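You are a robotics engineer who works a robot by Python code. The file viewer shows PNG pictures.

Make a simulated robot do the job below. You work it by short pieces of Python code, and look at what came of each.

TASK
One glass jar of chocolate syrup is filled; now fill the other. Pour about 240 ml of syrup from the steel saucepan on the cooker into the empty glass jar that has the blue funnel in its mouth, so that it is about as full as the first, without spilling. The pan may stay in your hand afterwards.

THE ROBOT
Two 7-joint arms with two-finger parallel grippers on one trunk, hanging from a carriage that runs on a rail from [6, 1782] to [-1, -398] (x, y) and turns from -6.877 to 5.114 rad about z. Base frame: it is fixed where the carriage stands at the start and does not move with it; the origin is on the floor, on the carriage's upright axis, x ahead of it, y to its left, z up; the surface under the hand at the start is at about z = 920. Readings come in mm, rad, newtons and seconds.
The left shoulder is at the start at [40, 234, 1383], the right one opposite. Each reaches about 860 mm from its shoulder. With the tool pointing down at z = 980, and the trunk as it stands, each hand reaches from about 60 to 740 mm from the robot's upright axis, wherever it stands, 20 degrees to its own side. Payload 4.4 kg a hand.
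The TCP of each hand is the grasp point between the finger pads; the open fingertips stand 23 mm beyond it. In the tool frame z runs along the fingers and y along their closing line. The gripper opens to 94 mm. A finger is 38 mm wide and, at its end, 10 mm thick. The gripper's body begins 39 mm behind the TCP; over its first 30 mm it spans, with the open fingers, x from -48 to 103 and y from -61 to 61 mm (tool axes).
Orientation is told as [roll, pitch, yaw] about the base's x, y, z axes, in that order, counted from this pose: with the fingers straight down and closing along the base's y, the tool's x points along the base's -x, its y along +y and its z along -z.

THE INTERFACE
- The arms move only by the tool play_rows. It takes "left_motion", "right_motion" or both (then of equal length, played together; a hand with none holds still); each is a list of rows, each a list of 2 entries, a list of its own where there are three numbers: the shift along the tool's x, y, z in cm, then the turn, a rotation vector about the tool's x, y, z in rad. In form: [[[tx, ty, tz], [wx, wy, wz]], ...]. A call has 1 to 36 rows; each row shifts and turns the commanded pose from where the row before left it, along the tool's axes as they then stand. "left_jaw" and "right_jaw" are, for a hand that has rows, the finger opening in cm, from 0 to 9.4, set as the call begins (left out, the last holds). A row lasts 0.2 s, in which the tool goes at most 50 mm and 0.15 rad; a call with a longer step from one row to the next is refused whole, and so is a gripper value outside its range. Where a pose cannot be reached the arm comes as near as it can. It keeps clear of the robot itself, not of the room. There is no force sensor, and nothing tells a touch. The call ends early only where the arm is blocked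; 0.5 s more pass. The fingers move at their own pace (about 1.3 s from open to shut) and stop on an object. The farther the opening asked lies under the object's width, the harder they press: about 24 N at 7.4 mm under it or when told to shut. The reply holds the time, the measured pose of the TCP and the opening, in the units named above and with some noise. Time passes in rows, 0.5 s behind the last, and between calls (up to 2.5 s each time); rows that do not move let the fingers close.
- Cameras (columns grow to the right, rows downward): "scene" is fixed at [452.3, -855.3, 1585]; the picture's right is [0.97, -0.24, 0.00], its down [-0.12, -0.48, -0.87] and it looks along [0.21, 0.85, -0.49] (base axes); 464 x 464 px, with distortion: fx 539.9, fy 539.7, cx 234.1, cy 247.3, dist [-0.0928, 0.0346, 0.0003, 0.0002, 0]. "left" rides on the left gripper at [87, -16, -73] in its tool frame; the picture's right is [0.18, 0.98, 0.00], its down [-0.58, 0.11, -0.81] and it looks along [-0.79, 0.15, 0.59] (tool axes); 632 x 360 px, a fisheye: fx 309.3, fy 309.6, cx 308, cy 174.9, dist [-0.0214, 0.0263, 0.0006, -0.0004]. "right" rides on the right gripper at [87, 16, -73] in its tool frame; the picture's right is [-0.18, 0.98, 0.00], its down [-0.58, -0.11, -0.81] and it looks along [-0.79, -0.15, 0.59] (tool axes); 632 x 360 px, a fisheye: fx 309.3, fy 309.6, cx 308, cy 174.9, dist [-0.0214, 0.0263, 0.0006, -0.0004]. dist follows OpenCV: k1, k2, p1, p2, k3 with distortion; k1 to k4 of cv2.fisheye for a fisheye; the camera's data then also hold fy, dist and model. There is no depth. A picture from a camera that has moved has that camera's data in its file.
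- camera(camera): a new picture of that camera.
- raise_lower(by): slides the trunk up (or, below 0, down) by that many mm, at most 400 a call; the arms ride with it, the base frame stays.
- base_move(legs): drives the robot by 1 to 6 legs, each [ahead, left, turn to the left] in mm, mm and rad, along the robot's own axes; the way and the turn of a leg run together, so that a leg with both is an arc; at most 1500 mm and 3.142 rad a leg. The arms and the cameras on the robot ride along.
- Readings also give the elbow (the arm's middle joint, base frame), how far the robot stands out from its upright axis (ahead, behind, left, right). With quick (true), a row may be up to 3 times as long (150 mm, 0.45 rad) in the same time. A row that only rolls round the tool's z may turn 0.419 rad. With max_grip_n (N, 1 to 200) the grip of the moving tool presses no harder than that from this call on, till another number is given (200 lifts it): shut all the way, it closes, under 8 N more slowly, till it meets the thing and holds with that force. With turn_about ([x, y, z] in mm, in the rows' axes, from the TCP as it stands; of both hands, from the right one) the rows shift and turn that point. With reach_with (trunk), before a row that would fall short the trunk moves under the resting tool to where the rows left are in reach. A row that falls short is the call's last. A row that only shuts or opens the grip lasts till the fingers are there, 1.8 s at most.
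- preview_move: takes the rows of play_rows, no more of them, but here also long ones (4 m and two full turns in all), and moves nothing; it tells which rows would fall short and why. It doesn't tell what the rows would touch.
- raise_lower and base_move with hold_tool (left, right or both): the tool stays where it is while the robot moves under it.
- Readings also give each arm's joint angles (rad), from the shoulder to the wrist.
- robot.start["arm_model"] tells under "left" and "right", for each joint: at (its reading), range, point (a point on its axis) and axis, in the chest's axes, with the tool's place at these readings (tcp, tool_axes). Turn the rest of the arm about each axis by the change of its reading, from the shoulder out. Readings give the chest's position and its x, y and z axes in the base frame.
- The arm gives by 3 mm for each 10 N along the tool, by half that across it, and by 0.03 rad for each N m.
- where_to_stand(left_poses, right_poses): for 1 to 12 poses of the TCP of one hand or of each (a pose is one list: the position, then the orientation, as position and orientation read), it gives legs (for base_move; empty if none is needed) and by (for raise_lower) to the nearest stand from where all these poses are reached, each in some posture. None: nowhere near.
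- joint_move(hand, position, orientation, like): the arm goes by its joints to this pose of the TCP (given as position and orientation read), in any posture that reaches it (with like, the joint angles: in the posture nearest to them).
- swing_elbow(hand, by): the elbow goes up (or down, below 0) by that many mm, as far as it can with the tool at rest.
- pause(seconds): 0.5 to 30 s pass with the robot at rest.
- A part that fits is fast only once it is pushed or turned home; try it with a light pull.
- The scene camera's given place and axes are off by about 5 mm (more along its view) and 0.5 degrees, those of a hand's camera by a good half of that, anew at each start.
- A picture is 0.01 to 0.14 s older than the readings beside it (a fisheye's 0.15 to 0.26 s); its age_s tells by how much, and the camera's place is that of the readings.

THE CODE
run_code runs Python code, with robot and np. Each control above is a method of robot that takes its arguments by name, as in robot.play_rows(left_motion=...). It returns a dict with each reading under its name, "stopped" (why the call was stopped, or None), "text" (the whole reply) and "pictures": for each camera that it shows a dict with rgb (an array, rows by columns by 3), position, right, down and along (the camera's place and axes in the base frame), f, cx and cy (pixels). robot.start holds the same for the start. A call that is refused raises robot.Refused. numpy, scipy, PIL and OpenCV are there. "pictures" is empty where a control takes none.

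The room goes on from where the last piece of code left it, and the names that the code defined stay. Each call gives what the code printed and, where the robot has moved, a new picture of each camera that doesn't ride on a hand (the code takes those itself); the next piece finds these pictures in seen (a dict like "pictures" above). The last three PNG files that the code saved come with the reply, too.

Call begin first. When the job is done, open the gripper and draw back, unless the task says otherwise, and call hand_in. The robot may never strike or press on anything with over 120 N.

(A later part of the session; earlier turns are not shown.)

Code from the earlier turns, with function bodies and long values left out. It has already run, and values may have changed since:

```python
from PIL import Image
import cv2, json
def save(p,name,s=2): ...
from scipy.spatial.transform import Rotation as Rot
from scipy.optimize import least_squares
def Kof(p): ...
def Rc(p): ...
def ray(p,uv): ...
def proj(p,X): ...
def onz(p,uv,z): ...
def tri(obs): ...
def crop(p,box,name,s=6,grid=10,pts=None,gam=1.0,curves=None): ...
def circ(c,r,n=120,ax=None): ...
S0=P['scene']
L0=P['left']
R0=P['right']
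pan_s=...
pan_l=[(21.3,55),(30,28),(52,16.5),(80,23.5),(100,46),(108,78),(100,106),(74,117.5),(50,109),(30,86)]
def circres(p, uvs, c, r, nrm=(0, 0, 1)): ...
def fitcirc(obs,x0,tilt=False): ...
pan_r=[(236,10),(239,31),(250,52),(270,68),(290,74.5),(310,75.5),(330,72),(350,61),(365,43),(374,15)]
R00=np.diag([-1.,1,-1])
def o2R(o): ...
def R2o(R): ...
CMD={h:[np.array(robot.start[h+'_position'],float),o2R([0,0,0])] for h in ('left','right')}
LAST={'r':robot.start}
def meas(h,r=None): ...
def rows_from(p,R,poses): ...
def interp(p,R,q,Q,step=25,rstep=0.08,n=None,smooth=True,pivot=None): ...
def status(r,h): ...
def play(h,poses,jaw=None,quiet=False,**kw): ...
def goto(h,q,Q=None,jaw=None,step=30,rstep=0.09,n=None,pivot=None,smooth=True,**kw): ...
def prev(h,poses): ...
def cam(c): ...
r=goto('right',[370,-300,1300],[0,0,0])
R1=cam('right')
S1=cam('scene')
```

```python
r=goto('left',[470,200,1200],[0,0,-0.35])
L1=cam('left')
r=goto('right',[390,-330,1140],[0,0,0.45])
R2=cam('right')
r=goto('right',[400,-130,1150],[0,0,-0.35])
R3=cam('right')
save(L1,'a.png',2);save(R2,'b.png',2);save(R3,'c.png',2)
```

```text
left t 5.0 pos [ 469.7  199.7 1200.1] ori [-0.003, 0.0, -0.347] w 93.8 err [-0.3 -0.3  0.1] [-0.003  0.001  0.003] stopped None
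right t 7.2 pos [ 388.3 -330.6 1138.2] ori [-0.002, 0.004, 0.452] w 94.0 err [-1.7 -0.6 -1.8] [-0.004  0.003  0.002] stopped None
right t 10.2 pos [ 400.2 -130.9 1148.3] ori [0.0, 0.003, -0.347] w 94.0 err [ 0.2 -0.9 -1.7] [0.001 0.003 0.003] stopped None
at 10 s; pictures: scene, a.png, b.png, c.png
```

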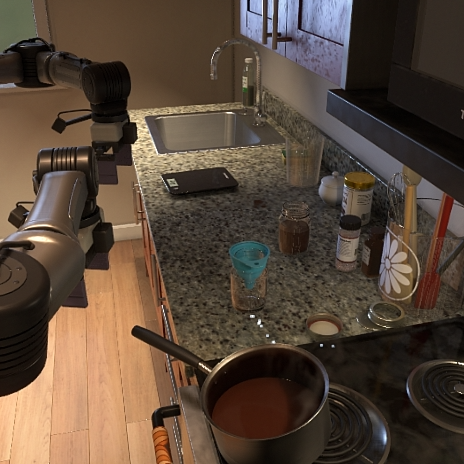

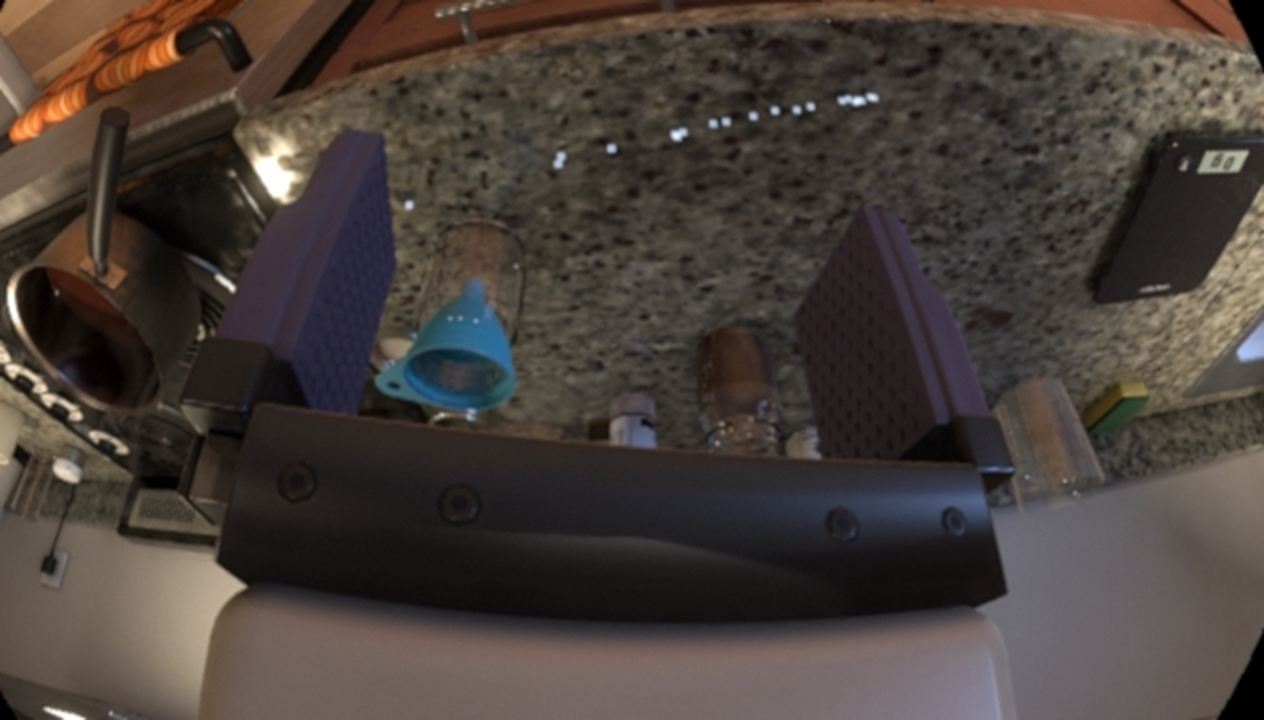

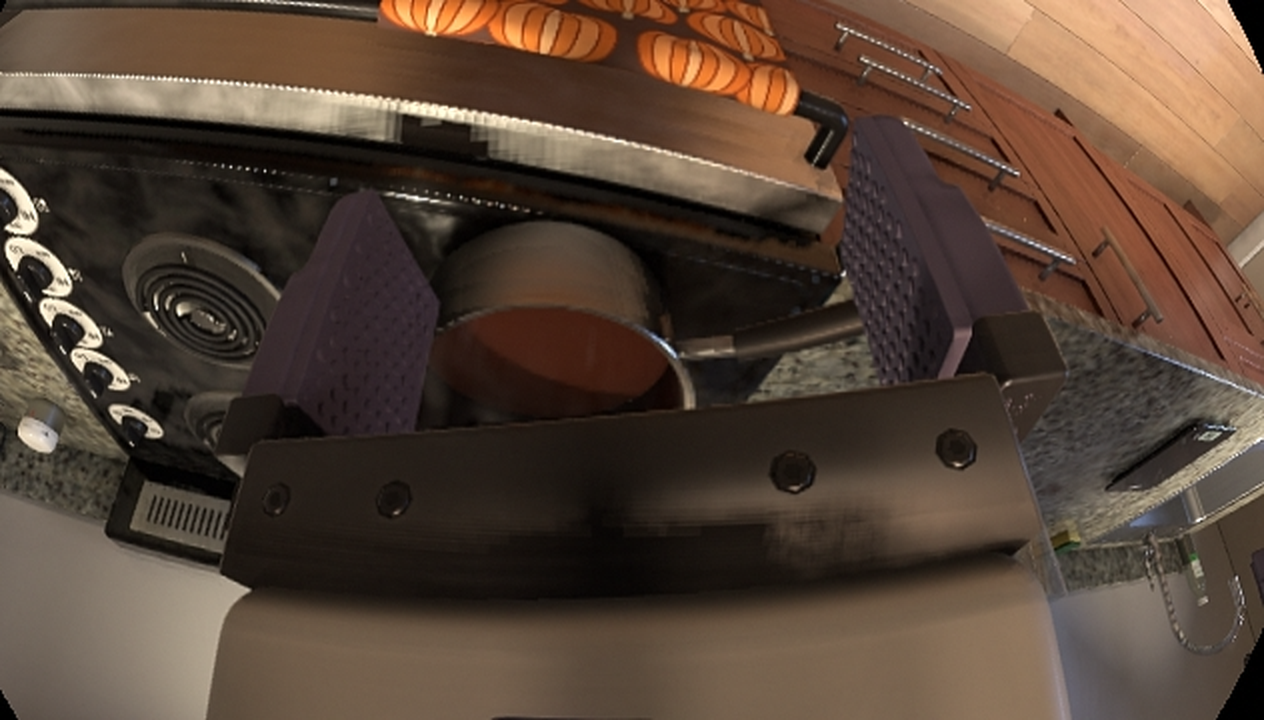

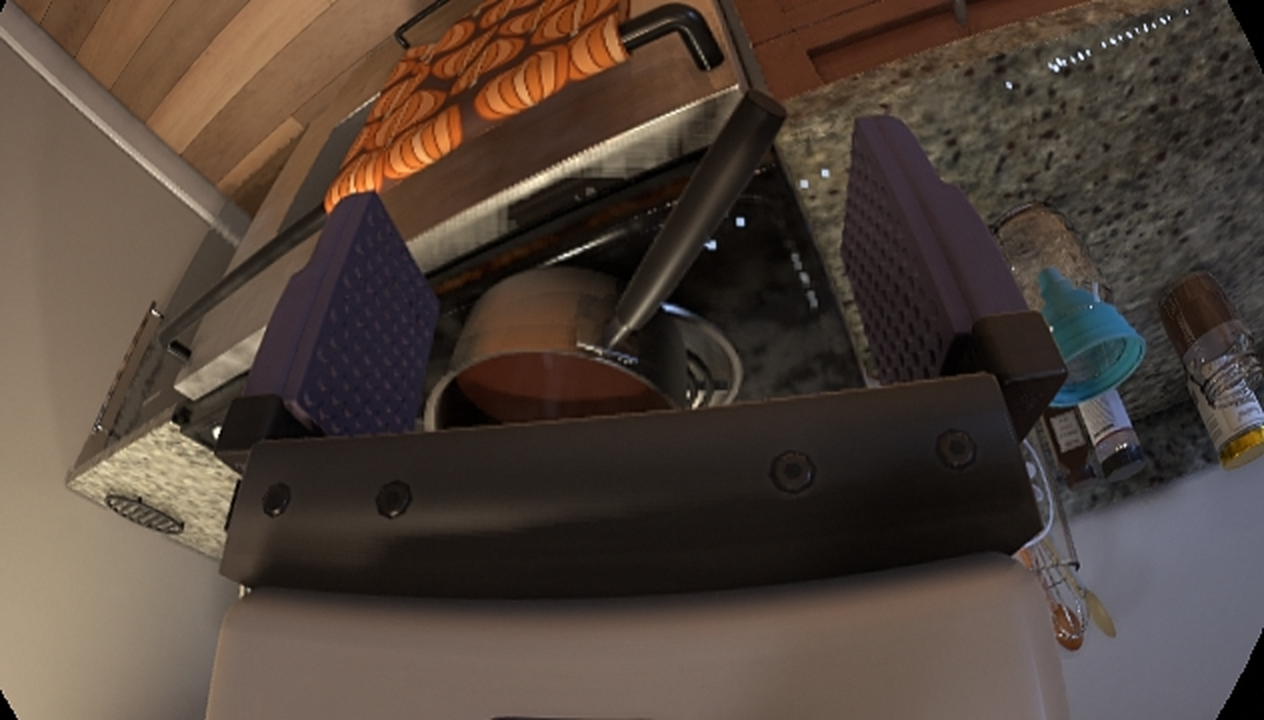

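```python
crop(R3,(200,30,410,220),'a.png',6,gam=.55)
crop(R2,(205,100,445,215),'b.png',6,gam=.55)
crop(L1,(0,40,130,215),'c.png',6,gam=.55)
```

```text
at 10 s; pictures: a.png, b.png, c.png
```

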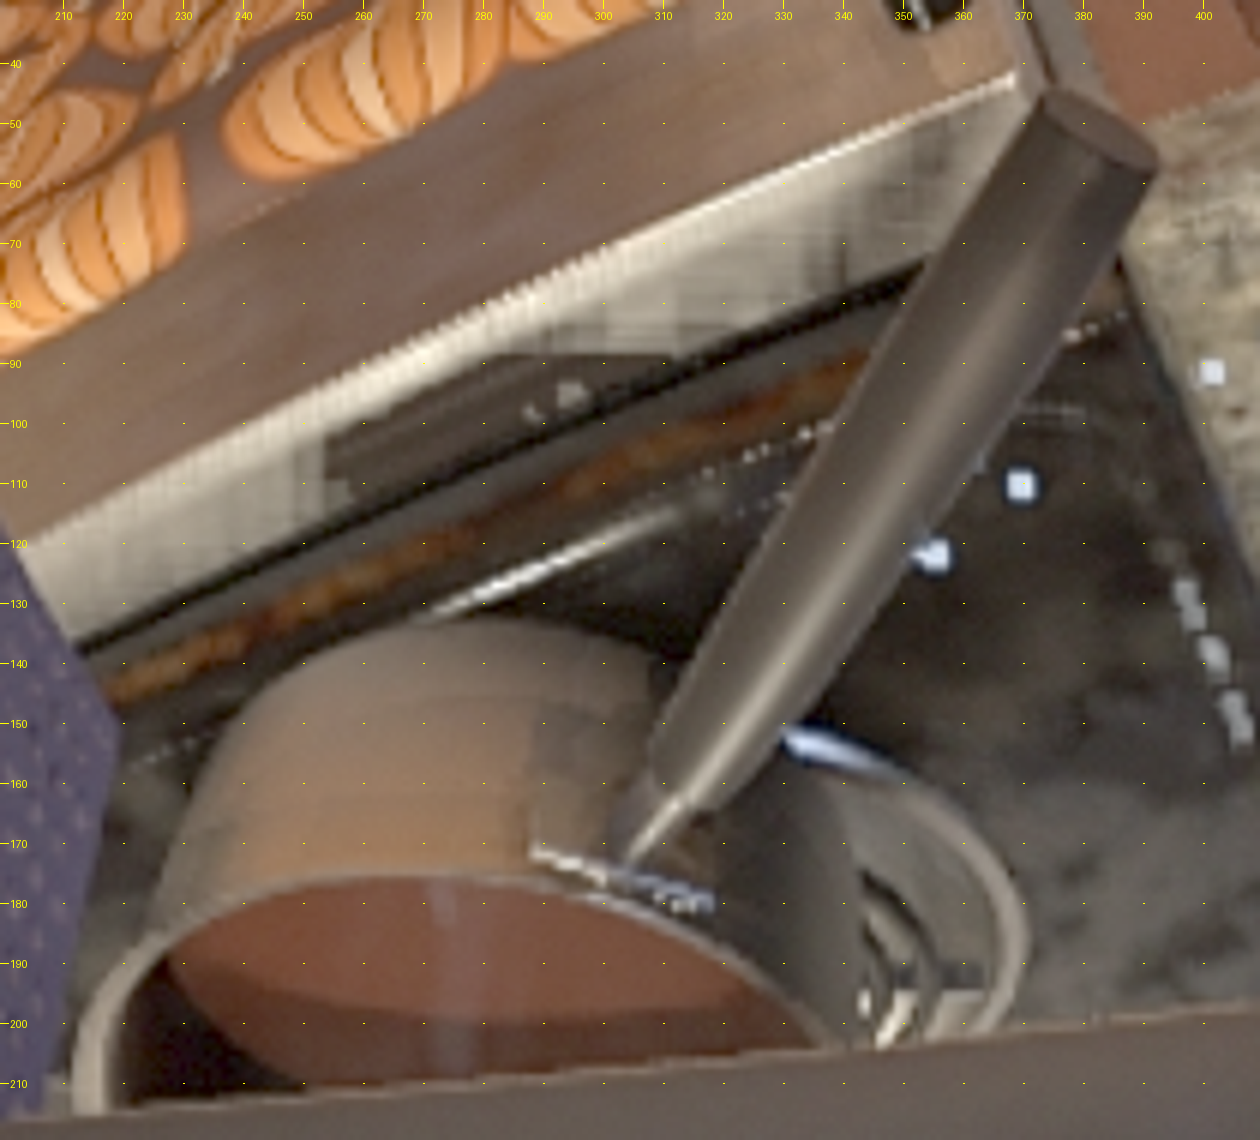

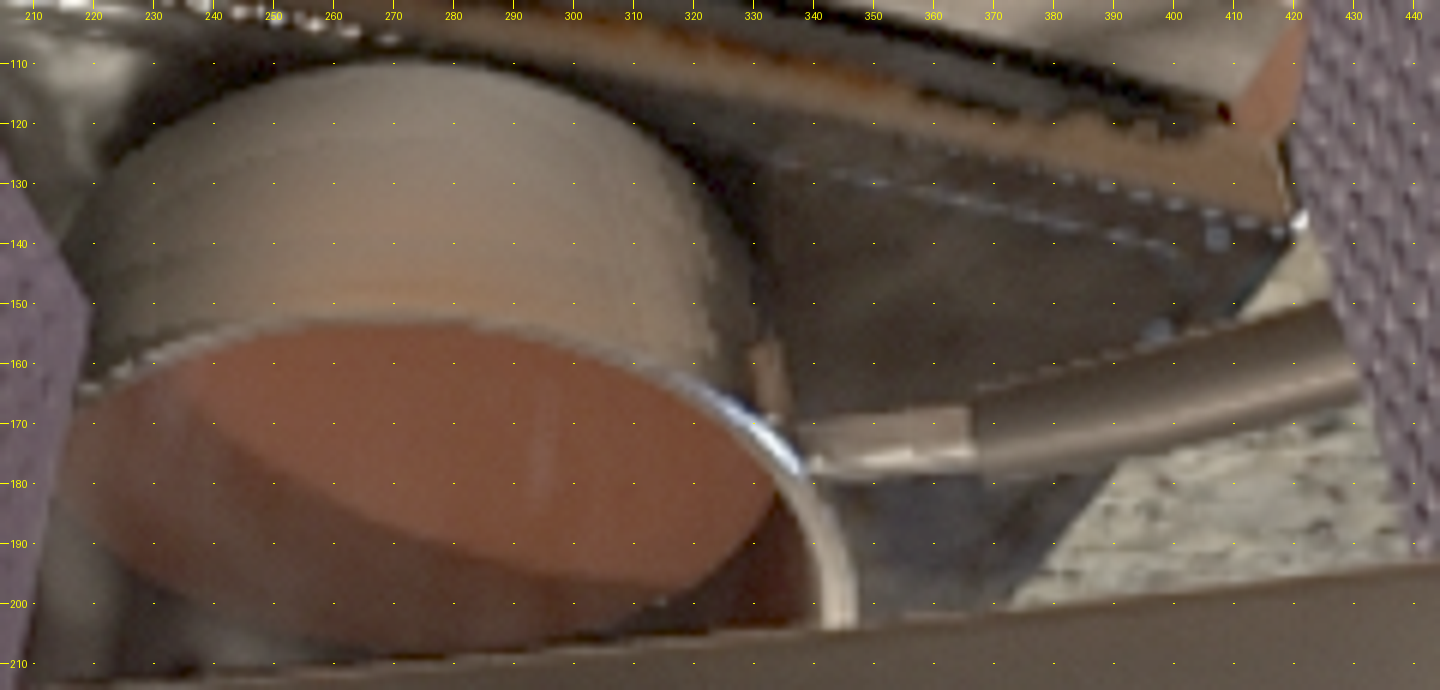

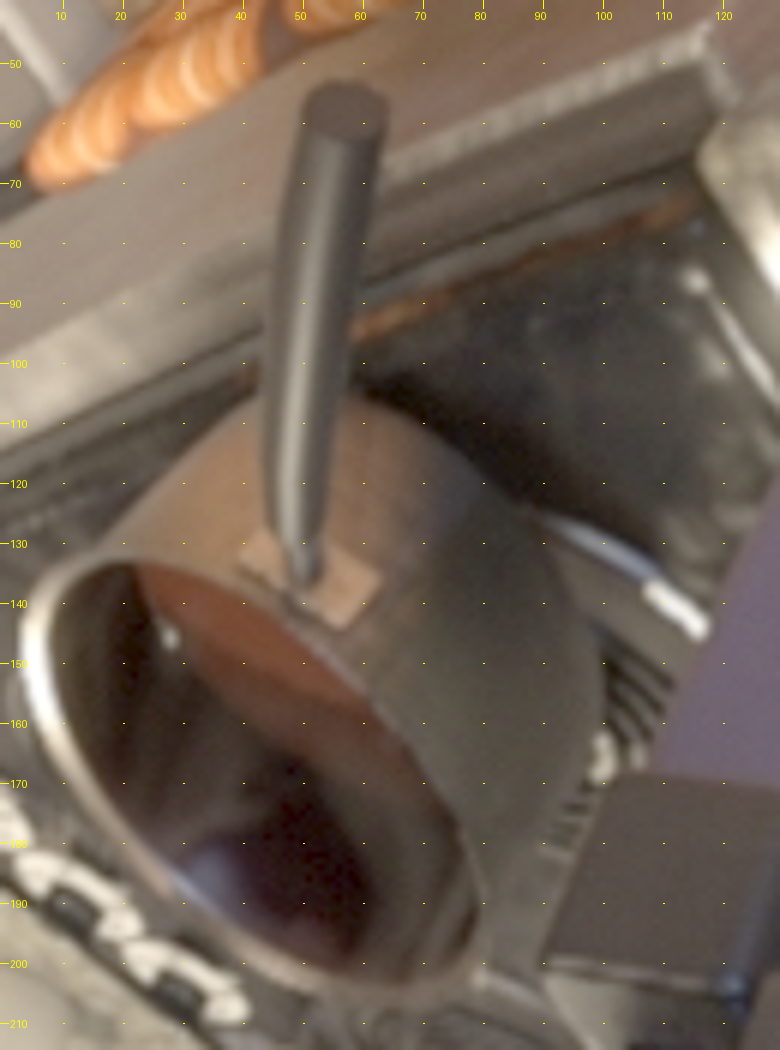

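```python
def ortho(p,z=920,x=(540,1000),y=(-170,560),res=1.0):
    xs=np.arange(x[0],x[1],res);ys=np.arange(y[0],y[1],res)
    XX,YY=np.meshgrid(xs,ys,indexing='ij')
    uv=proj(p,np.c_[XX.ravel(),YY.ravel(),np.full(XX.size,z)]).astype(np.float32).reshape(XX.shape+(2,))
    return cv2.remap(p['rgb'],uv[...,0],uv[...,1],cv2.INTER_CUBIC)
ims=[ortho(p) for p in (S1,L0,L1,R0,R1,R3)]
Image.fromarray(np.vstack([np.hstack(ims[:2]),np.hstack(ims[2:4]),np.hstack(ims[4:])])).save('a.png')
```

```text
at 10 s; pictures: a.png
```

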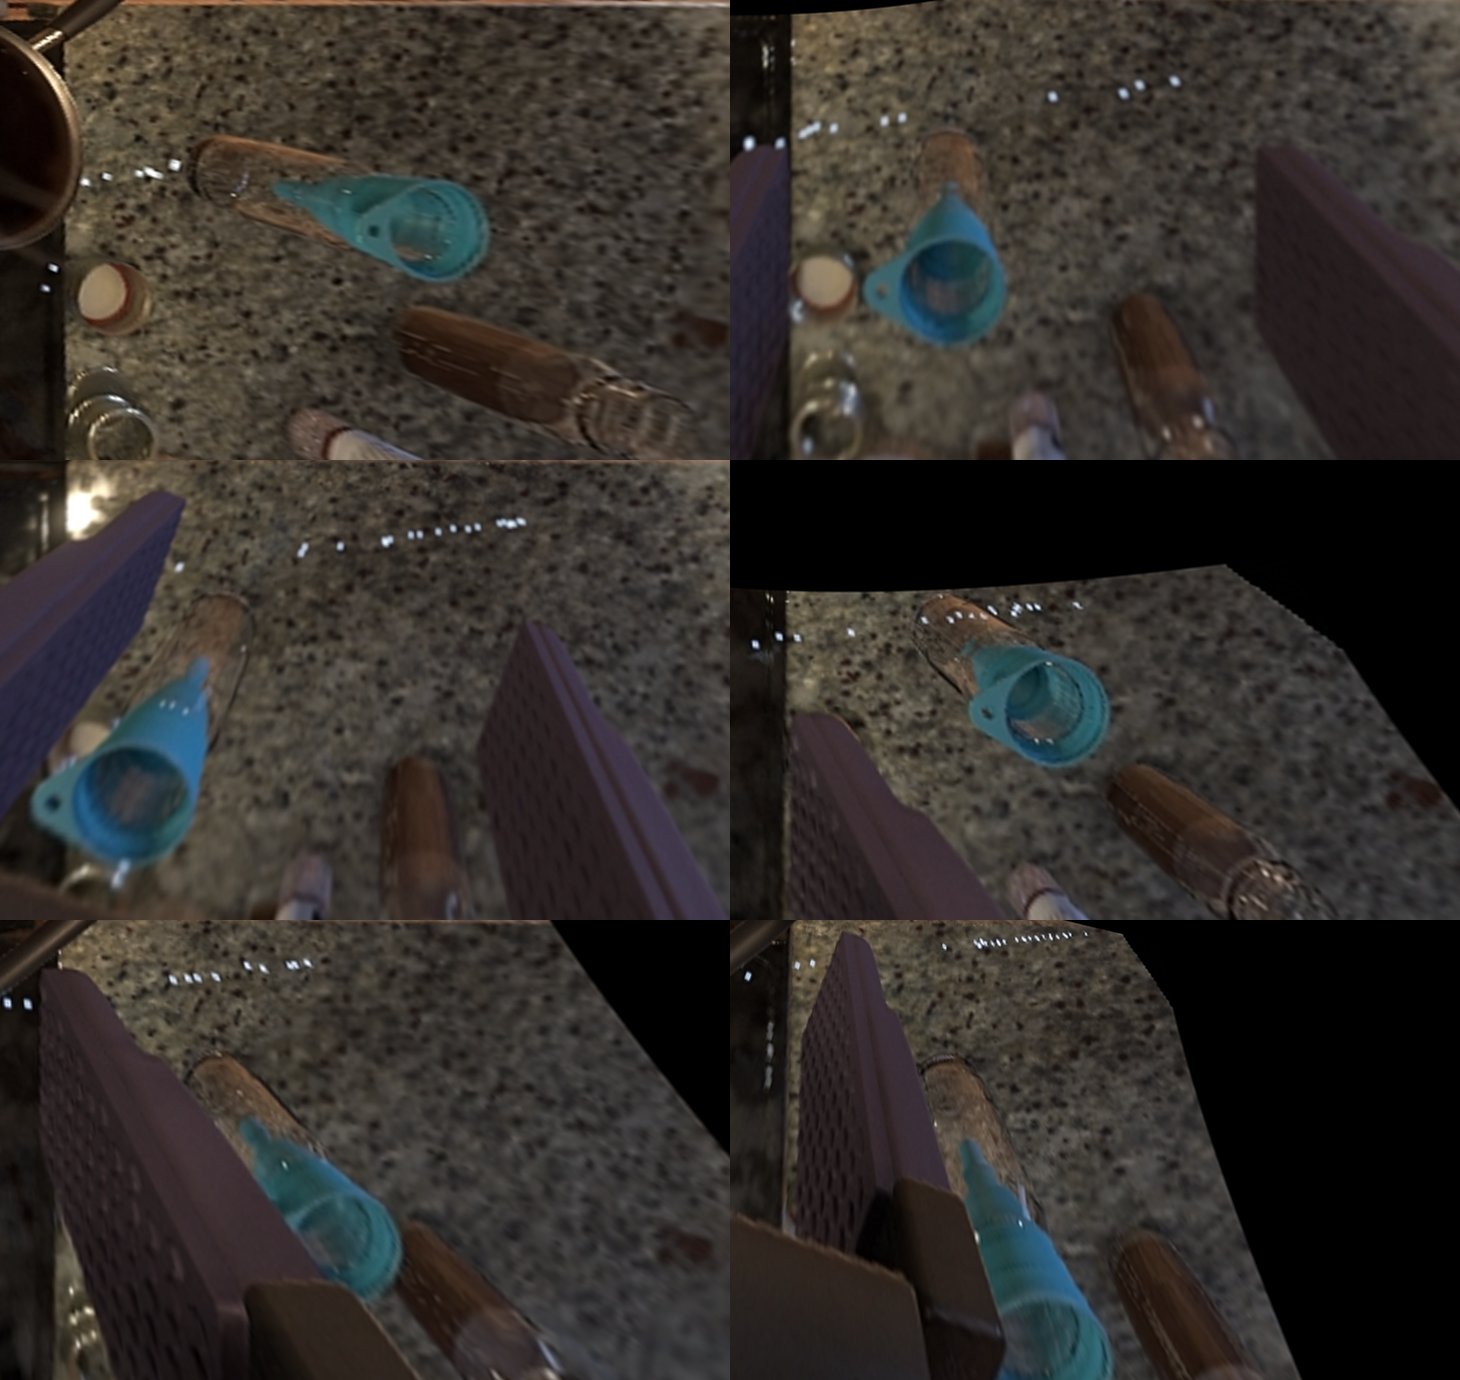

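```python
CAMT={'left':np.array([87,-16,-73.]),'right':np.array([87,16,-73.])}
def lookpose(h,cpos,target,off=40):
    # tool pose with camera at cpos; target is 'off' degrees from tool z toward -x, seen between the fingers
    d=np.array(target,float)-cpos; d/=np.linalg.norm(d)
    yaw=np.arctan2(d[1],d[0]); el=np.arcsin(d[2])
    side=np.radians(7)*(1 if h=='right' else -1)
    pitch=-(np.pi/2+el-np.radians(off))
    R=o2R([0,pitch,yaw+side])
    return np.array(cpos)-R@CAMT[h],R
for h,c,t in [('right',[430,-10,1260],[705,50,980]),('right',[450,30,1130],[705,50,980]),('left',[560,300,1200],[705,50,980])]:
    q,Q=lookpose(h,np.array(c,float),t); print(h,q,R2o(Q))
goto('left',[500,330,1200],[0,0,-0.5])
L2=cam('left')
q,Q=lookpose('right',np.array([430,-10,1260.]),[705,50,980]); goto('right',q,Q); R4=cam('right')
q,Q=lookpose('right',np.array([450,30,1130.]),[705,50,980]); goto('right',q,Q); R5=cam('right')
save(L2,'a.png',2);save(R4,'b.png',2);save(R5,'c.png',2)
```

```text
right [ 523.25     5.717 1195.104] [ 0.    -0.09   0.337]
right [ 557.509   35.516 1090.435] [ 0.    -0.342  0.2  ]
left [ 614.34   213.445 1147.949] [-0.    -0.222 -1.167]
left t 11.9 pos [ 498.4  329.8 1201.4] ori [-0.003, 0.002, -0.498] w 93.8 err [-1.6 -0.2  1.4] [-0.002  0.003  0.002] stopped None
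right t 14.8 pos [ 523.7    4.5 1194.3] ori [-0.001, -0.091, 0.333] w 94.0 err [ 0.45  -1.217 -0.804] [-0.001 -0.001 -0.004] stopped None
right t 16.6 pos [ 555.8   35.7 1087.9] ori [-0.001, -0.346, 0.202] w 94.0 err [-1.709  0.184 -2.535] [-0.    -0.004  0.001] stopped None
at 17 s; pictures: scene, a.png, b.png, c.png
```

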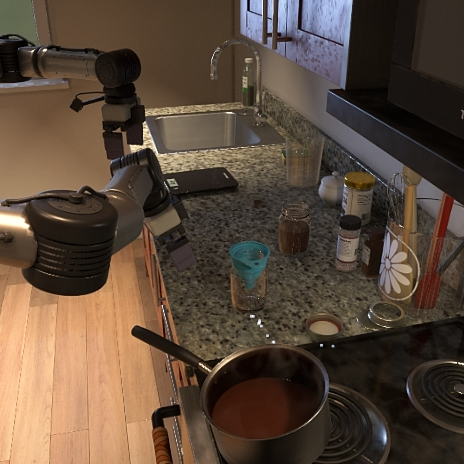

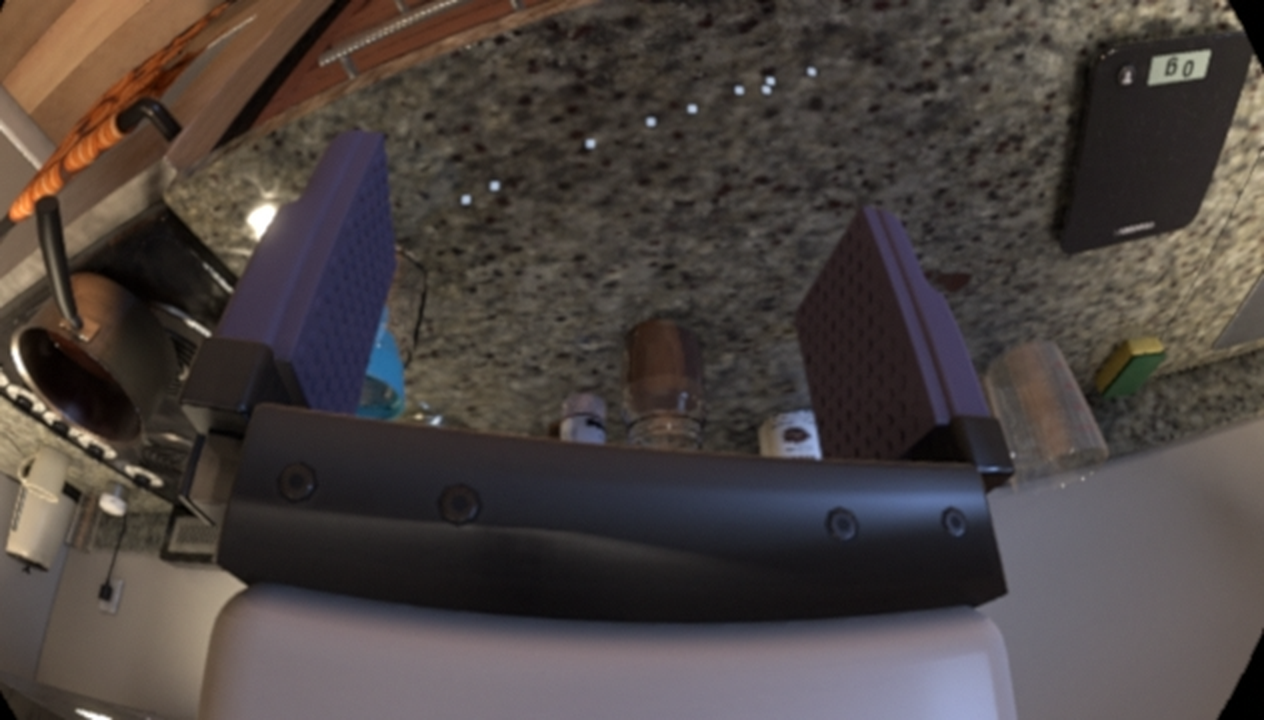

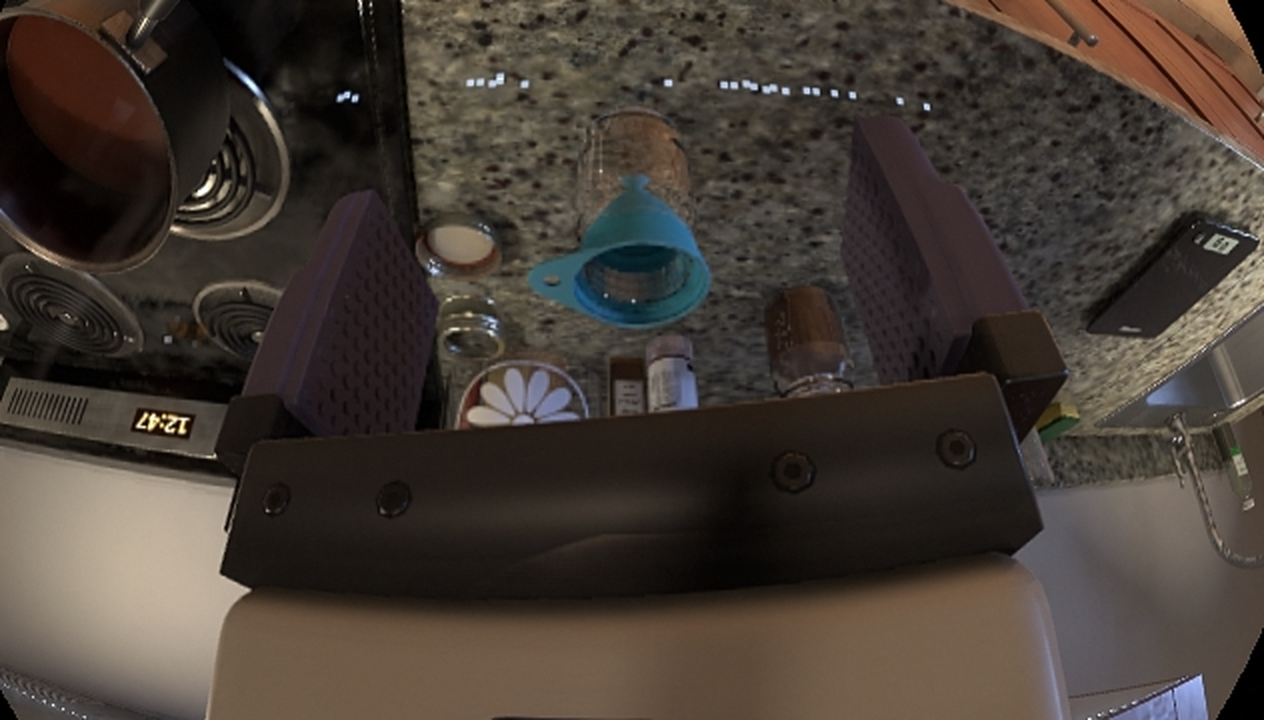

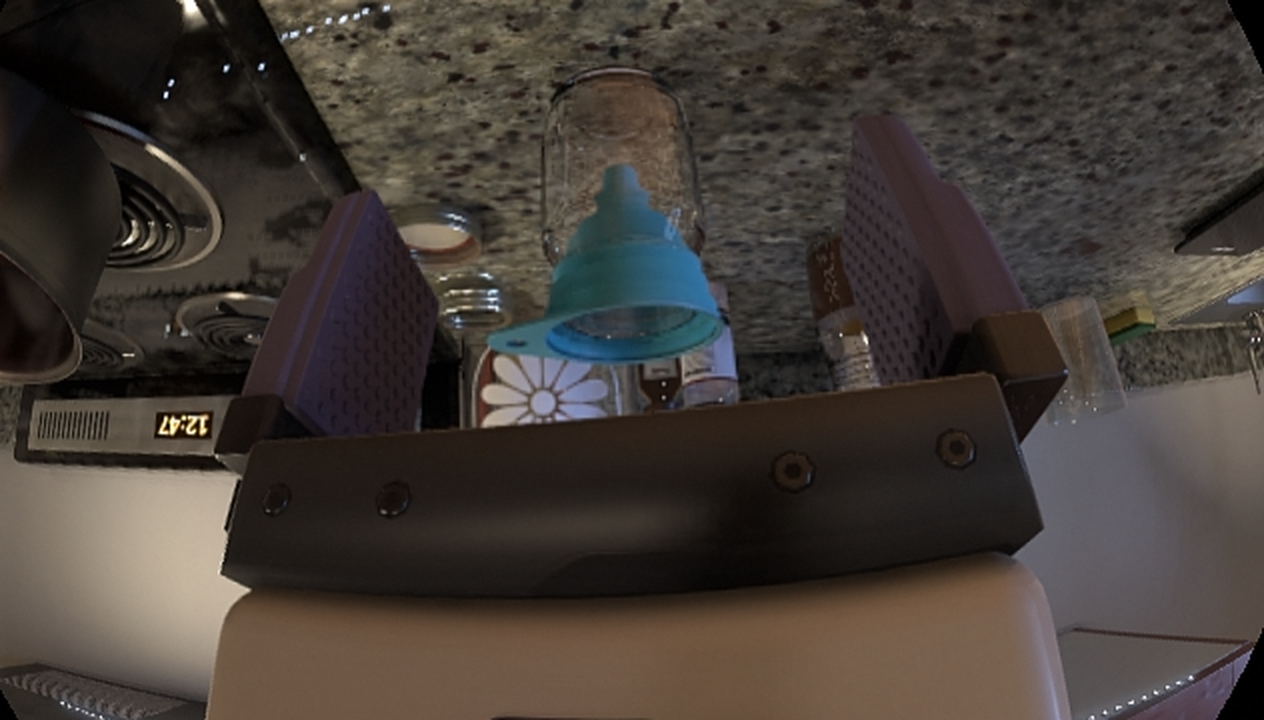

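```python
views={'S1':('scene',S1),'L0':('left',L0),'L1':('left',L1),'L2':('left',L2),'R0':('right',R0),'R1':('right',R1),'R3':('right',R3),'R4':('right',R4),'R5':('right',R5)}
def bp(im):
    g=np.log(cv2.cvtColor(im,cv2.COLOR_RGB2GRAY).astype(np.float32)+8)
    return cv2.GaussianBlur(g,(0,0),1.8)-cv2.GaussianBlur(g,(0,0),7)
O={k:bp(ortho(p)) for k,(c,p) in views.items()}
tracks=[]
hw=18;sr=14
for i in range(hw+sr,460-hw-sr,22):
    for j in range(hw+sr,730-hw-sr,22):
        T=O['S1'][i-hw:i+hw+1,j-hw:j+hw+1]
        ob={'S1':proj(S1,[540+i,-170+j,920])}
        for k in views:
            if k=='S1':continue
            W=O[k][i-hw-sr:i+hw+sr+1,j-hw-sr:j+hw+sr+1]
            if W.std()<1e-3: continue
            m=cv2.matchTemplate(W,T,cv2.TM_CCOEFF_NORMED)
            a,b=np.unravel_index(m.argmax(),m.shape)
            if m[a,b]>0.68 and 0<a<2*sr and 0<b<2*sr:
                da=0.5*(m[a-1,b]-m[a+1,b])/(m[a-1,b]-2*m[a,b]+m[a+1,b]);db=0.5*(m[a,b-1]-m[a,b+1])/(m[a,b-1]-2*m[a,b]+m[a,b+1])
                ob[k]=proj(views[k][1],[540+i+a+da-sr,-170+j+b+db-sr,920])
        if len(ob)>=3: tracks.append(ob)
print(len(tracks),{k:sum(k in t for t in tracks) for k in views})
def corr(p,d):
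    q=dict(p); R=Rc(p); q['position']=p['position']+R@d[:3]; R=R@Rot.from_rotvec(d[3:6]).as_matrix()
    q['right'],q['down'],q['along']=R.T; return q
keys=list(views)
idx={k:[i for i,t in enumerate(tracks) if k in t] for k in keys}
UV={k:np.array([tracks[i][k] for i in idx[k]]) for k in keys}
def bares(x,ret=False):
    D={'scene':x[0:6],'left':x[6:12],'right':x[12:18]};z=x[18]
    V={k:corr(corr(views[k][1],D[views[k][0]]),x[19+6*n:25+6*n]) for n,k in enumerate(keys)}
    G=np.zeros((len(tracks),3));N=np.zeros(len(tracks))
    for k in keys:
        if len(idx[k]): G[idx[k]]+=onz(V[k],UV[k],z);N[idx[k]]+=1
    G/=N[:,None]
    e=[(proj(V[k],G[idx[k]])-UV[k]).ravel()/0.8 for k in keys if len(idx[k])]
    e=np.concatenate(e); 
    if ret: return e*0.8
    e=np.sign(e)*np.sqrt(2*(np.sqrt(1+e*e)-1))
    pri=[x[0:3]/[5,5,8],x[3:6]/0.009,x[6:9]/3,x[9:12]/0.005,x[12:15]/3,x[15:18]/0.005,[(z-920)/10]]
    for n,k in enumerate(keys): pri+= [x[19+6*n:22+6*n]/(0.8 if k!='S1' else .01),x[22+6*n:25+6*n]/(0.0015 if k!='S1' else 1e-5)]
    return np.concatenate([e]+pri)
x0=np.zeros(19+6*len(keys));x0[18]=920
sc=np.array(([1]*3+[.002]*3)*3+[1]+([1]*3+[.002]*3)*len(keys))
sol=least_squares(bares,x0,x_scale=sc)
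print(np.median(abs(bares(x0,True))),np.median(abs(bares(sol.x,True))))
np.set_printoptions(precision=4)
print(sol.x[:18].reshape(3,6),sol.x[18]);print(sol.x[19:].reshape(-1,6))
np.set_printoptions(precision=3)
```

```text
344 {'S1': 344, 'L0': 208, 'L1': 214, 'L2': 194, 'R0': 116, 'R1': 197, 'R3': 81, 'R4': 204, 'R5': 205}
1.1805889001152536 0.0647057209651436
[[-3.5704  1.4678 -3.3    -0.0029  0.0066  0.0091]
 [-2.047  -0.0348  2.717  -0.0086  0.      0.004 ]
 [-1.9668  2.4772  4.5211  0.0049  0.0037 -0.    ]] 913.2285376008472
[[-0.      0.     -0.     -0.      0.      0.    ]
 [ 0.0457  0.4032 -0.2313 -0.0004 -0.0004  0.0015]
 [ 0.8519 -0.7606 -0.4012  0.0004 -0.0004  0.0007]
 [-1.0432  0.3538  0.8257 -0.0008  0.0007 -0.0019]
 [ 0.2659  0.1986 -0.1112 -0.0005  0.0007  0.001 ]
 [-0.3912  0.0961  0.6318 -0.0008 -0.0004  0.0023]
 [-0.4686 -0.8452 -0.4532  0.      0.0026 -0.0057]
 [ 0.0844  0.5826 -0.3182 -0.0012 -0.0004  0.001 ]
 [ 0.3684  0.1459  0.5709  0.0029 -0.0022  0.0014]]
at 17 s; pictures: none, as the robot has not moved
```

```python
CAL={'scene':sol.x[0:6].copy(),'left':sol.x[6:12].copy(),'right':sol.x[12:18].copy()}; ZC=sol.x[18]
def cam(c): return corr(robot.camera(camera=c)['pictures'][c],CAL[c])
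V={k:corr(corr(views[k][1],CAL[views[k][0]]),sol.x[19+6*n:25+6*n]) for n,k in enumerate(keys)}
V['R2']=corr(R2,CAL['right'])
pan_r1=[(272,125),(277,103),(290,88),(310,77),(330,74.5),(350,76.5),(380,94),(390,121),(383,144),(360,165.5),(330,172),(300,165),(280,148)]
pan_r3=[(211.5,210),(216,193),(230,181),(250,175),(270,174),(290,176),(320,187.5),(337,201)]
pan_r2=[(220,162.5),(240,155),(270,151.7),(300,154.7),(320,161.5),(340,178),(347.5,200)]
pan_l1=[(3,148),(8,135),(20,131.5),(40,138),(60,154.5),(77,180),(80,198),(66,206),(45,200),(25,186),(10,168)]
x,e=fitcirc([(V['S1'],pan_s),(V['L0'],pan_l),(V['R0'],pan_r),(V['R1'],pan_r1),(V['R2'],pan_r2),(V['R3'],pan_r3),(V['L1'],pan_l1)],[628,-311,1030,92],True);print('rim',x,e)
PC=x[:3].copy();PR=x[3];PN=np.array([x[4],x[5],1]);PN/=np.linalg.norm(PN)
# bottom
bot=[(V['R1'],[(298,72),(310,59.5),(330,55.5),(350,60)]),(V['R2'],[(220,130),(240,116),(272,109),(300,114),(320,128)]),(V['R3'],[(240,146),(260,135),(282,132),(305,137)]),(V['L1'],[(60,105),(80,117),(95,138),(100,158)]),(V['L0'],[(65,10),(85,4),(103,10)])]
s=least_squares(lambda y:np.concatenate([circres(p,u,PC-y[0]*PN,y[1],PN) for p,u in bot]),[100,85]);print('depth,r',s.x,s.fun)
syr=[(V['S1'],[(211.5,415),(220,396),(240,382.5),(267,376.5),(295,381),(310,389)]),(V['R0'],[(250,15),(255,28),(268,42),(290,52),(362,10)]),(V['R1'],[(282,116),(290,131),(310,140),(360,131),(377,108)]),(V['R2'],[(222,192),(240,203),(315,199),(332,184)]),(V['R3'],[(228,190),(236,202),(248,210)]),(V['L0'],[(44.5,38),(50,58),(62,76)])]
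x,e=fitcirc(syr,[640,-311,970,85]);print('syrup',x,e)
print('end',tri([(V['S1'],(133.2,329.5)),(V['R1'],(469.5,13.5)),(V['R3'],(382.7,51.2)),(V['L1'],(57,58))]))
print('ferrule',tri([(V['S1'],(198.5,364.5)),(V['R1'],(389,75)),(V['R2'],(366.5,172.5)),(V['R3'],(313,161))]))
print('root',tri([(V['L0'],(96,35)),(V['L1'],(50,135)),(V['R3'],(304.5,170))]))
crop(V['R4'],(255,45,365,170),'a.png',8,gam=.6)
crop(V['R5'],(235,25,375,190),'b.png',7,gam=.6)
crop(V['L1'],(180,100,270,215),'c.png',8,gam=.6)
```

```text
rim [ 629.731 -312.396 1027.717   93.211   -0.197    0.02 ] [-0.7  0.   0.2  0.5  0.4  0.8  0.6  1.1  0.9  0.3  0.2 -0.1  0.3 -0.8 -0.2 -0.1 -0.6  0.5  0.4 -0.7 -0.5 -0.2 -0.  -0.6 -0.5  0.1  1.2  1.3  0.5 -0.   0.3
 -0.2 -1.5 -1.8 -1.4 -0.8 -1.  -0.9 -1.7 -1.2  0.4  0.5 -0.1  0.4 -0.4 -1.  -1.5 -0.3 -0.8 -1.   0.4  1.8  1.9  0.3  1.   1.8  1.9  1.1  0.6  1.   0.5  0.1
  1.  -0.9 -1.7 -1.  -1.  -1.3 -0.8 -1.  -0.4  0.4  1.1]
depth,r [90.34  87.076] [-5.949 -1.225 -0.54  -0.546  0.445 -0.03   0.643  1.38   0.582  2.531  1.54   1.216  0.002 -0.355 -0.277 -0.993 -0.586  1.332 -0.02  -1.23 ]
syrup [ 643.353 -314.377  963.758   87.773] [ 1.2  1.2  0.4  0.8  1.1  1.  -0.1  0.8  1.2  1.1 -1.4 -2.1  1.1  0.4 -1.1 -1.  -0.2  0.8 -1.2 -0.6 -0.   0.1 -0.  -0.7 -2.2 -1.4]
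end (array([ 463.996, -101.101, 1005.856]), [array([1. , 0.1]), array([0.3, 0.1]), array([0.5, 0.4]), array([-1. , -1.3])])
ferrule (array([ 554.925, -217.143, 1006.572]), [array([ 0.6, -0.1]), array([-0.8, -1.2]), array([0.6, 2.2]), array([-0.2, -1. ])])
root (array([ 579.998, -243.166,  997.638]), [array([ 0.6, -1.7]), array([ 0.7, -0.2]), array([-0.5,  2.7])])
at 17 s; pictures: a.png, b.png, c.png
```

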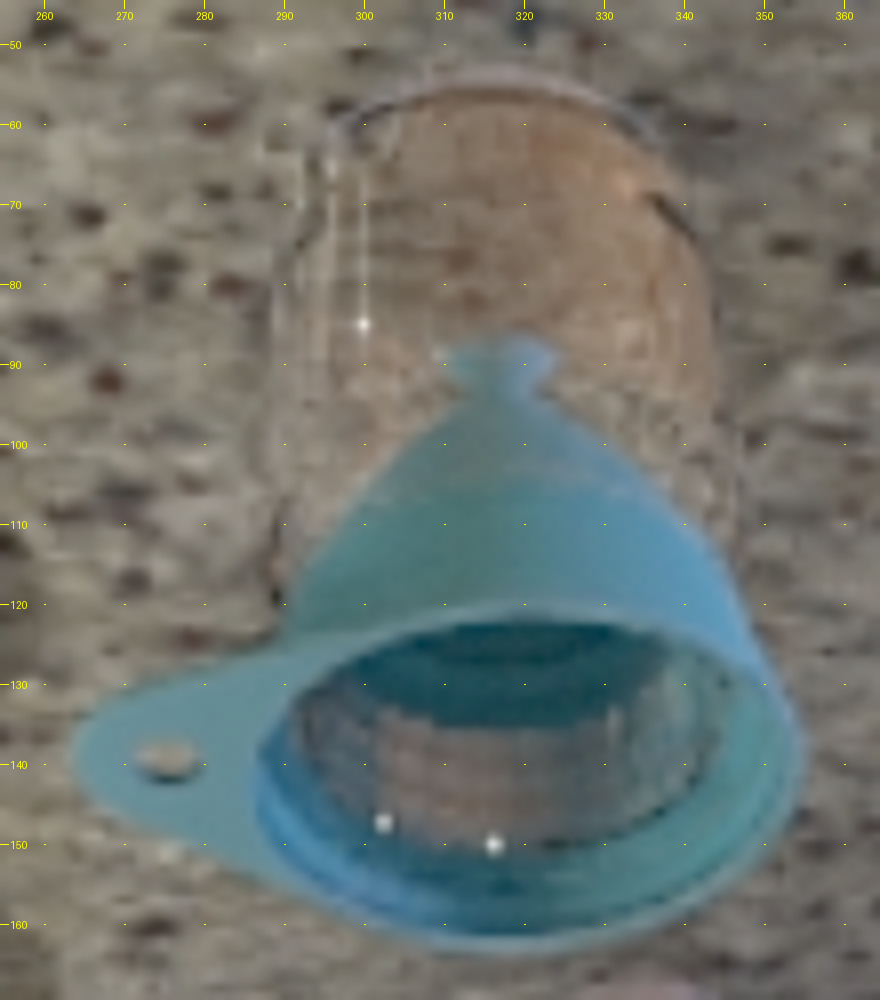

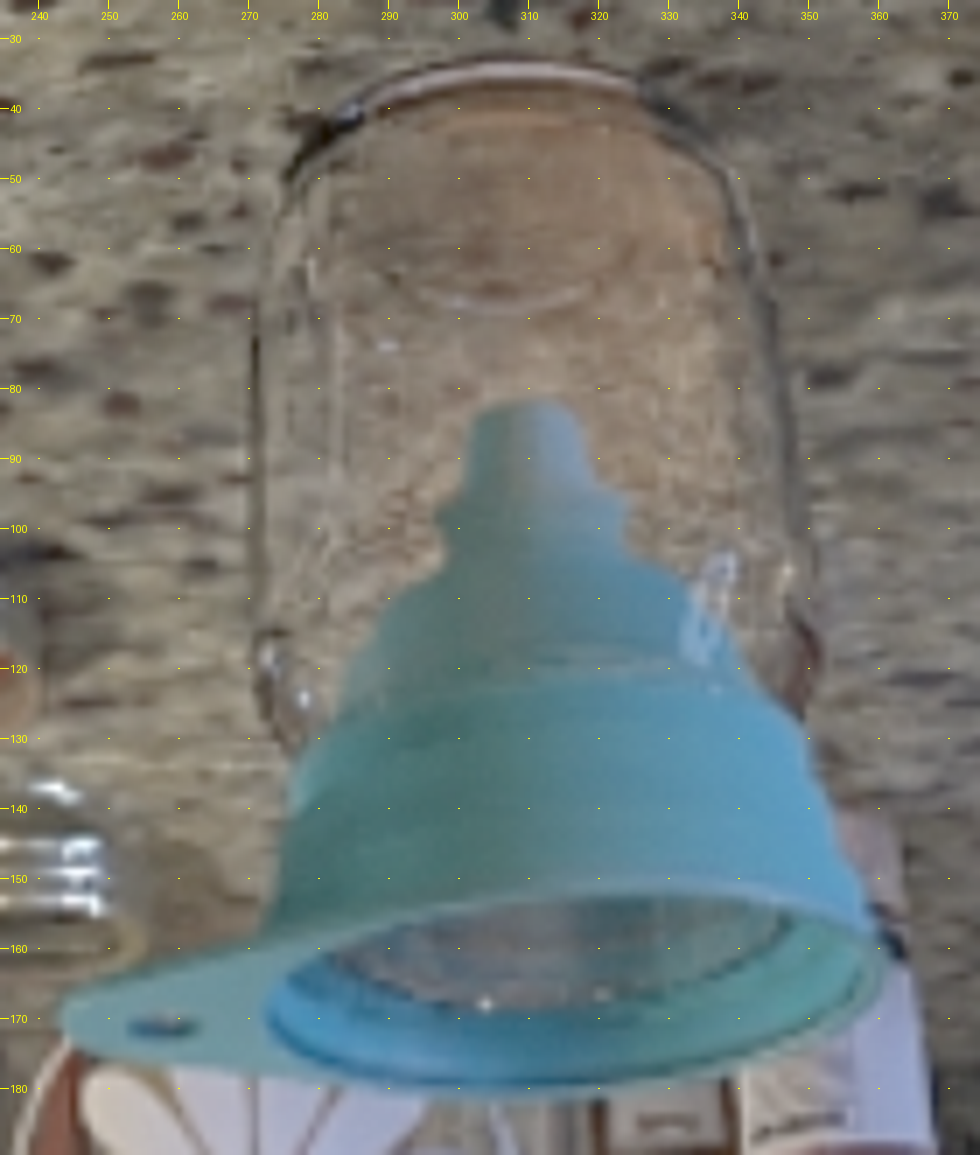

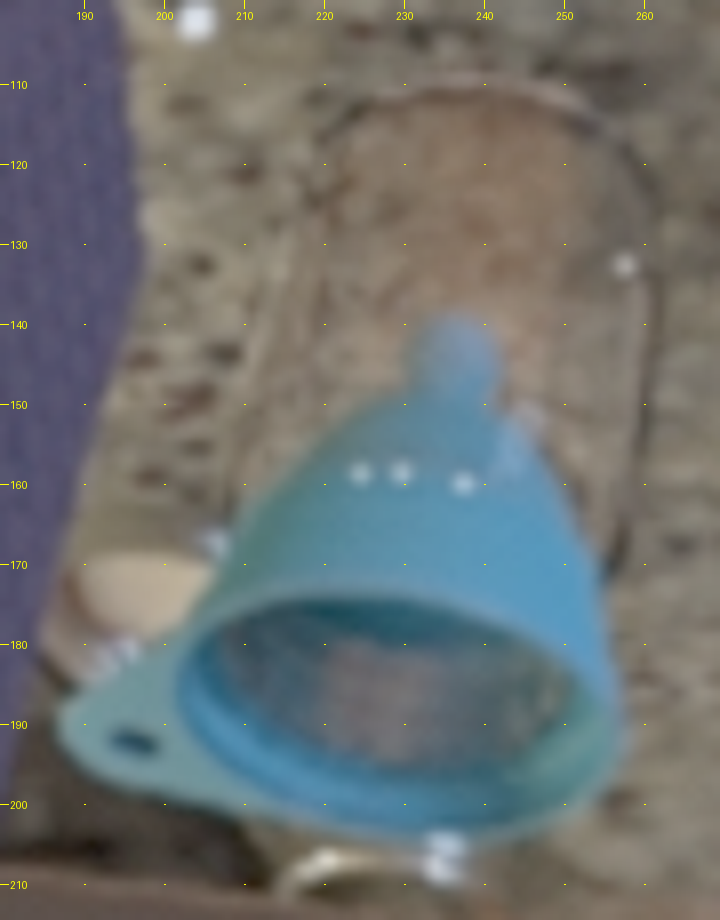

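```python
fin=[(V['R4'],[(286.5,141),(295,128.5),(320,122),(340,125.5),(353,139),(345,153),(317,161.3),(295,154.5)]),(V['R5'],[(272.5,169),(290,158.5),(330,152),(350,155.5),(358,162),(345,173),(305,179.5),(282,176.5)]),(V['L1'],[(201.5,185),(210,176.5),(225,174),(245,179),(255.5,191),(236,203),(212,198)])]
x,e=fitcirc(fin,[705,50,1040,38],True);print('funnel inner',x,e)
x,e=fitcirc(fin,[705,50,1040,38]);print('funnel inner',x,e); FC=x[:3].copy();FR=x[3]
print('tab hole',tri([(V['S1'],(256,263.2)),(V['L0'],(238.7,125.3)),(V['R0'],(512.5,54.7)),(V['R4'],(275.5,139.7)),(V['R5'],(257.7,171.3)),(V['L1'],(196.3,192))]))
x,e=fitcirc([(V['R4'],[(292,136),(300,146),(318,151),(335,147),(344,137)]),(V['R5'],[(282,163),(300,168.3),(320,167.7),(340,162),(347,157)]),(V['L1'],[(207,183),(215,191),(232,195.5),(248,191)])],[705,50,1030,30]);print('jar mouth',x,e)
print('spout',tri([(V['S1'],(249.3,287.5)),(V['R5'],(309,84)),(V['L1'],(237,141))]))
# jar width
for k,a,b in [('R5',(270.3,95),(349.5,95)),('S1',(230,285),(266.5,285))]:
    p=V[k]
    for uv in (a,b):
        d=ray(p,uv);n=np.cross(d,[0,0,1]);n/=np.linalg.norm(n);print(k,(FC-p['position'])@n)
# handle width
HE=np.array([464,-101.1,1005.9]);HF=np.array([554.9,-217.1,1006.6])
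def linedist(p,uv,A,B):
    d=ray(p,uv);u=(B-A)/np.linalg.norm(B-A);n=np.cross(d,u);n/=np.linalg.norm(n)
    s=np.linalg.lstsq(np.c_[u,-d],p['position']-A,rcond=None)[0][0]
    return round(s,1),round((p['position']-A)@n,1),n
for k,uvs in [('R3',[(373,45),(392.5,58),(354,75),(380,78),(338,99),(362,108),(322,127),(343,135),(309,150),(327,155)]),('R2',[(367,166.5),(367,178),(390,161),(392,176.5),(424,149.5),(430,165.5)]),('S1',[(136,324.7),(131,333.5),(160,334.5),(155,346),(180,346),(175,357),(201,361),(197,368)]),('R1',[(465.5,9.5),(473.5,18.5),(430,37),(438,47),(405,56),(412,66)])]:
    for uv in uvs: print(k,uv,*linedist(V[k],uv,HF,HE))
crop(V['R4'],(370,130,440,205),'a.png',10,gam=.6)
crop(V['L2'],(300,150,370,230),'b.png',10,gam=.6)
crop(V['R3'],(570,125,632,215),'c.png',10,gam=.6)
```

```text
funnel inner [ 711.819   47.52  1042.646   38.068    0.024    0.012] [-0.   0.5 -0.1 -0.   0.7  0.3  0.6 -0.7  0.2 -0.6  0.9  0.2 -0.5 -0.2  0.1 -0.3  0.3 -0.6 -0.4 -0.3 -0.2  0.1  0.3]
funnel inner [ 711.809   47.556 1042.744   37.631] [ 0.3  0.4 -0.5 -0.1  1.1  0.   0.  -0.7  0.7 -1.4  0.3  0.2 -0.  -1.1 -0.7 -0.3  0.7 -0.9 -0.6 -0.1  0.2 -0.3  0.4]
tab hole (array([ 711.577,   -3.653, 1043.041]), [array([0. , 0.4]), array([-0.1,  0.6]), array([ 0.3, -0.5]), array([-0.5, -0. ]), array([ 0.3, -0.1]), array([0.1, 0.3])])
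jar mouth [ 710.029   46.22  1033.381   30.792] [-0.1 -0.9 -0.1  0.1 -0.2 -0.2  0.  -0.  -0.3 -0.1  0.5  0.6  0.6  0.8]
spout (array([712.742,  47.217, 953.455]), [array([-0.4,  0.4]), array([-0.2,  0.1]), array([0.3, 0.6])])
R5 -38.91682253790887
R5 38.07111728318638
S1 38.651740809928114
S1 -37.57283516668173
R3 (373, 45) 147.6 -9.7 [0.723 0.569 0.391]
R3 (392.5, 58) 147.3 9.0 [0.697 0.549 0.462]
R3 (354, 75) 114.4 -10.0 [0.724 0.569 0.39 ]
R3 (380, 78) 125.6 9.8 [0.696 0.548 0.465]
R3 (338, 99) 84.4 -11.0 [0.725 0.57  0.386]
R3 (362, 108) 90.5 11.7 [0.693 0.546 0.472]
R3 (322, 127) 46.3 -10.1 [0.724 0.57  0.389]
R3 (343, 135) 52.3 11.5 [0.693 0.546 0.471]
R3 (309, 150) 10.0 -9.2 [0.723 0.569 0.393]
R3 (327, 155) 18.2 9.7 [0.696 0.548 0.464]
R2 (367, 166.5) 2.1 -8.9 [0.481 0.382 0.789]
R2 (367, 178) -1.0 3.6 [0.459 0.364 0.811]
R2 (390, 161) 28.8 -8.6 [0.481 0.382 0.789]
R2 (392, 176.5) 26.9 8.6 [0.449 0.357 0.819]
R2 (424, 149.5) 69.0 -11.8 [0.487 0.386 0.784]
R2 (430, 165.5) 71.3 6.9 [0.453 0.36  0.816]
S1 (136, 324.7) 148.9 8.8 [0.597 0.472 0.648]
S1 (131, 333.5) 149.1 -8.4 [0.609 0.481 0.631]
S1 (160, 334.5) 94.1 13.1 [0.594 0.47  0.653]
S1 (155, 346) 91.9 -7.5 [0.608 0.481 0.632]
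S1 (180, 346) 48.0 11.6 [0.595 0.471 0.651]
S1 (175, 357) 46.5 -7.7 [0.609 0.481 0.631]
S1 (201, 361) -0.2 6.1 [0.599 0.473 0.646]
S1 (197, 368) 0.3 -6.5 [0.608 0.48  0.633]
R1 (465.5, 9.5) 146.0 -7.7 [0.654 0.516 0.554]
R1 (473.5, 18.5) 147.4 8.0 [0.638 0.503 0.583]
R1 (430, 37) 81.8 -6.2 [0.652 0.514 0.557]
R1 (438, 47) 82.2 11.2 [0.634 0.501 0.589]
R1 (405, 56) 36.2 -5.8 [0.652 0.514 0.558]
R1 (412, 66) 35.4 11.2 [0.634 0.501 0.589]
at 17 s; pictures: a.png, b.png, c.png
```

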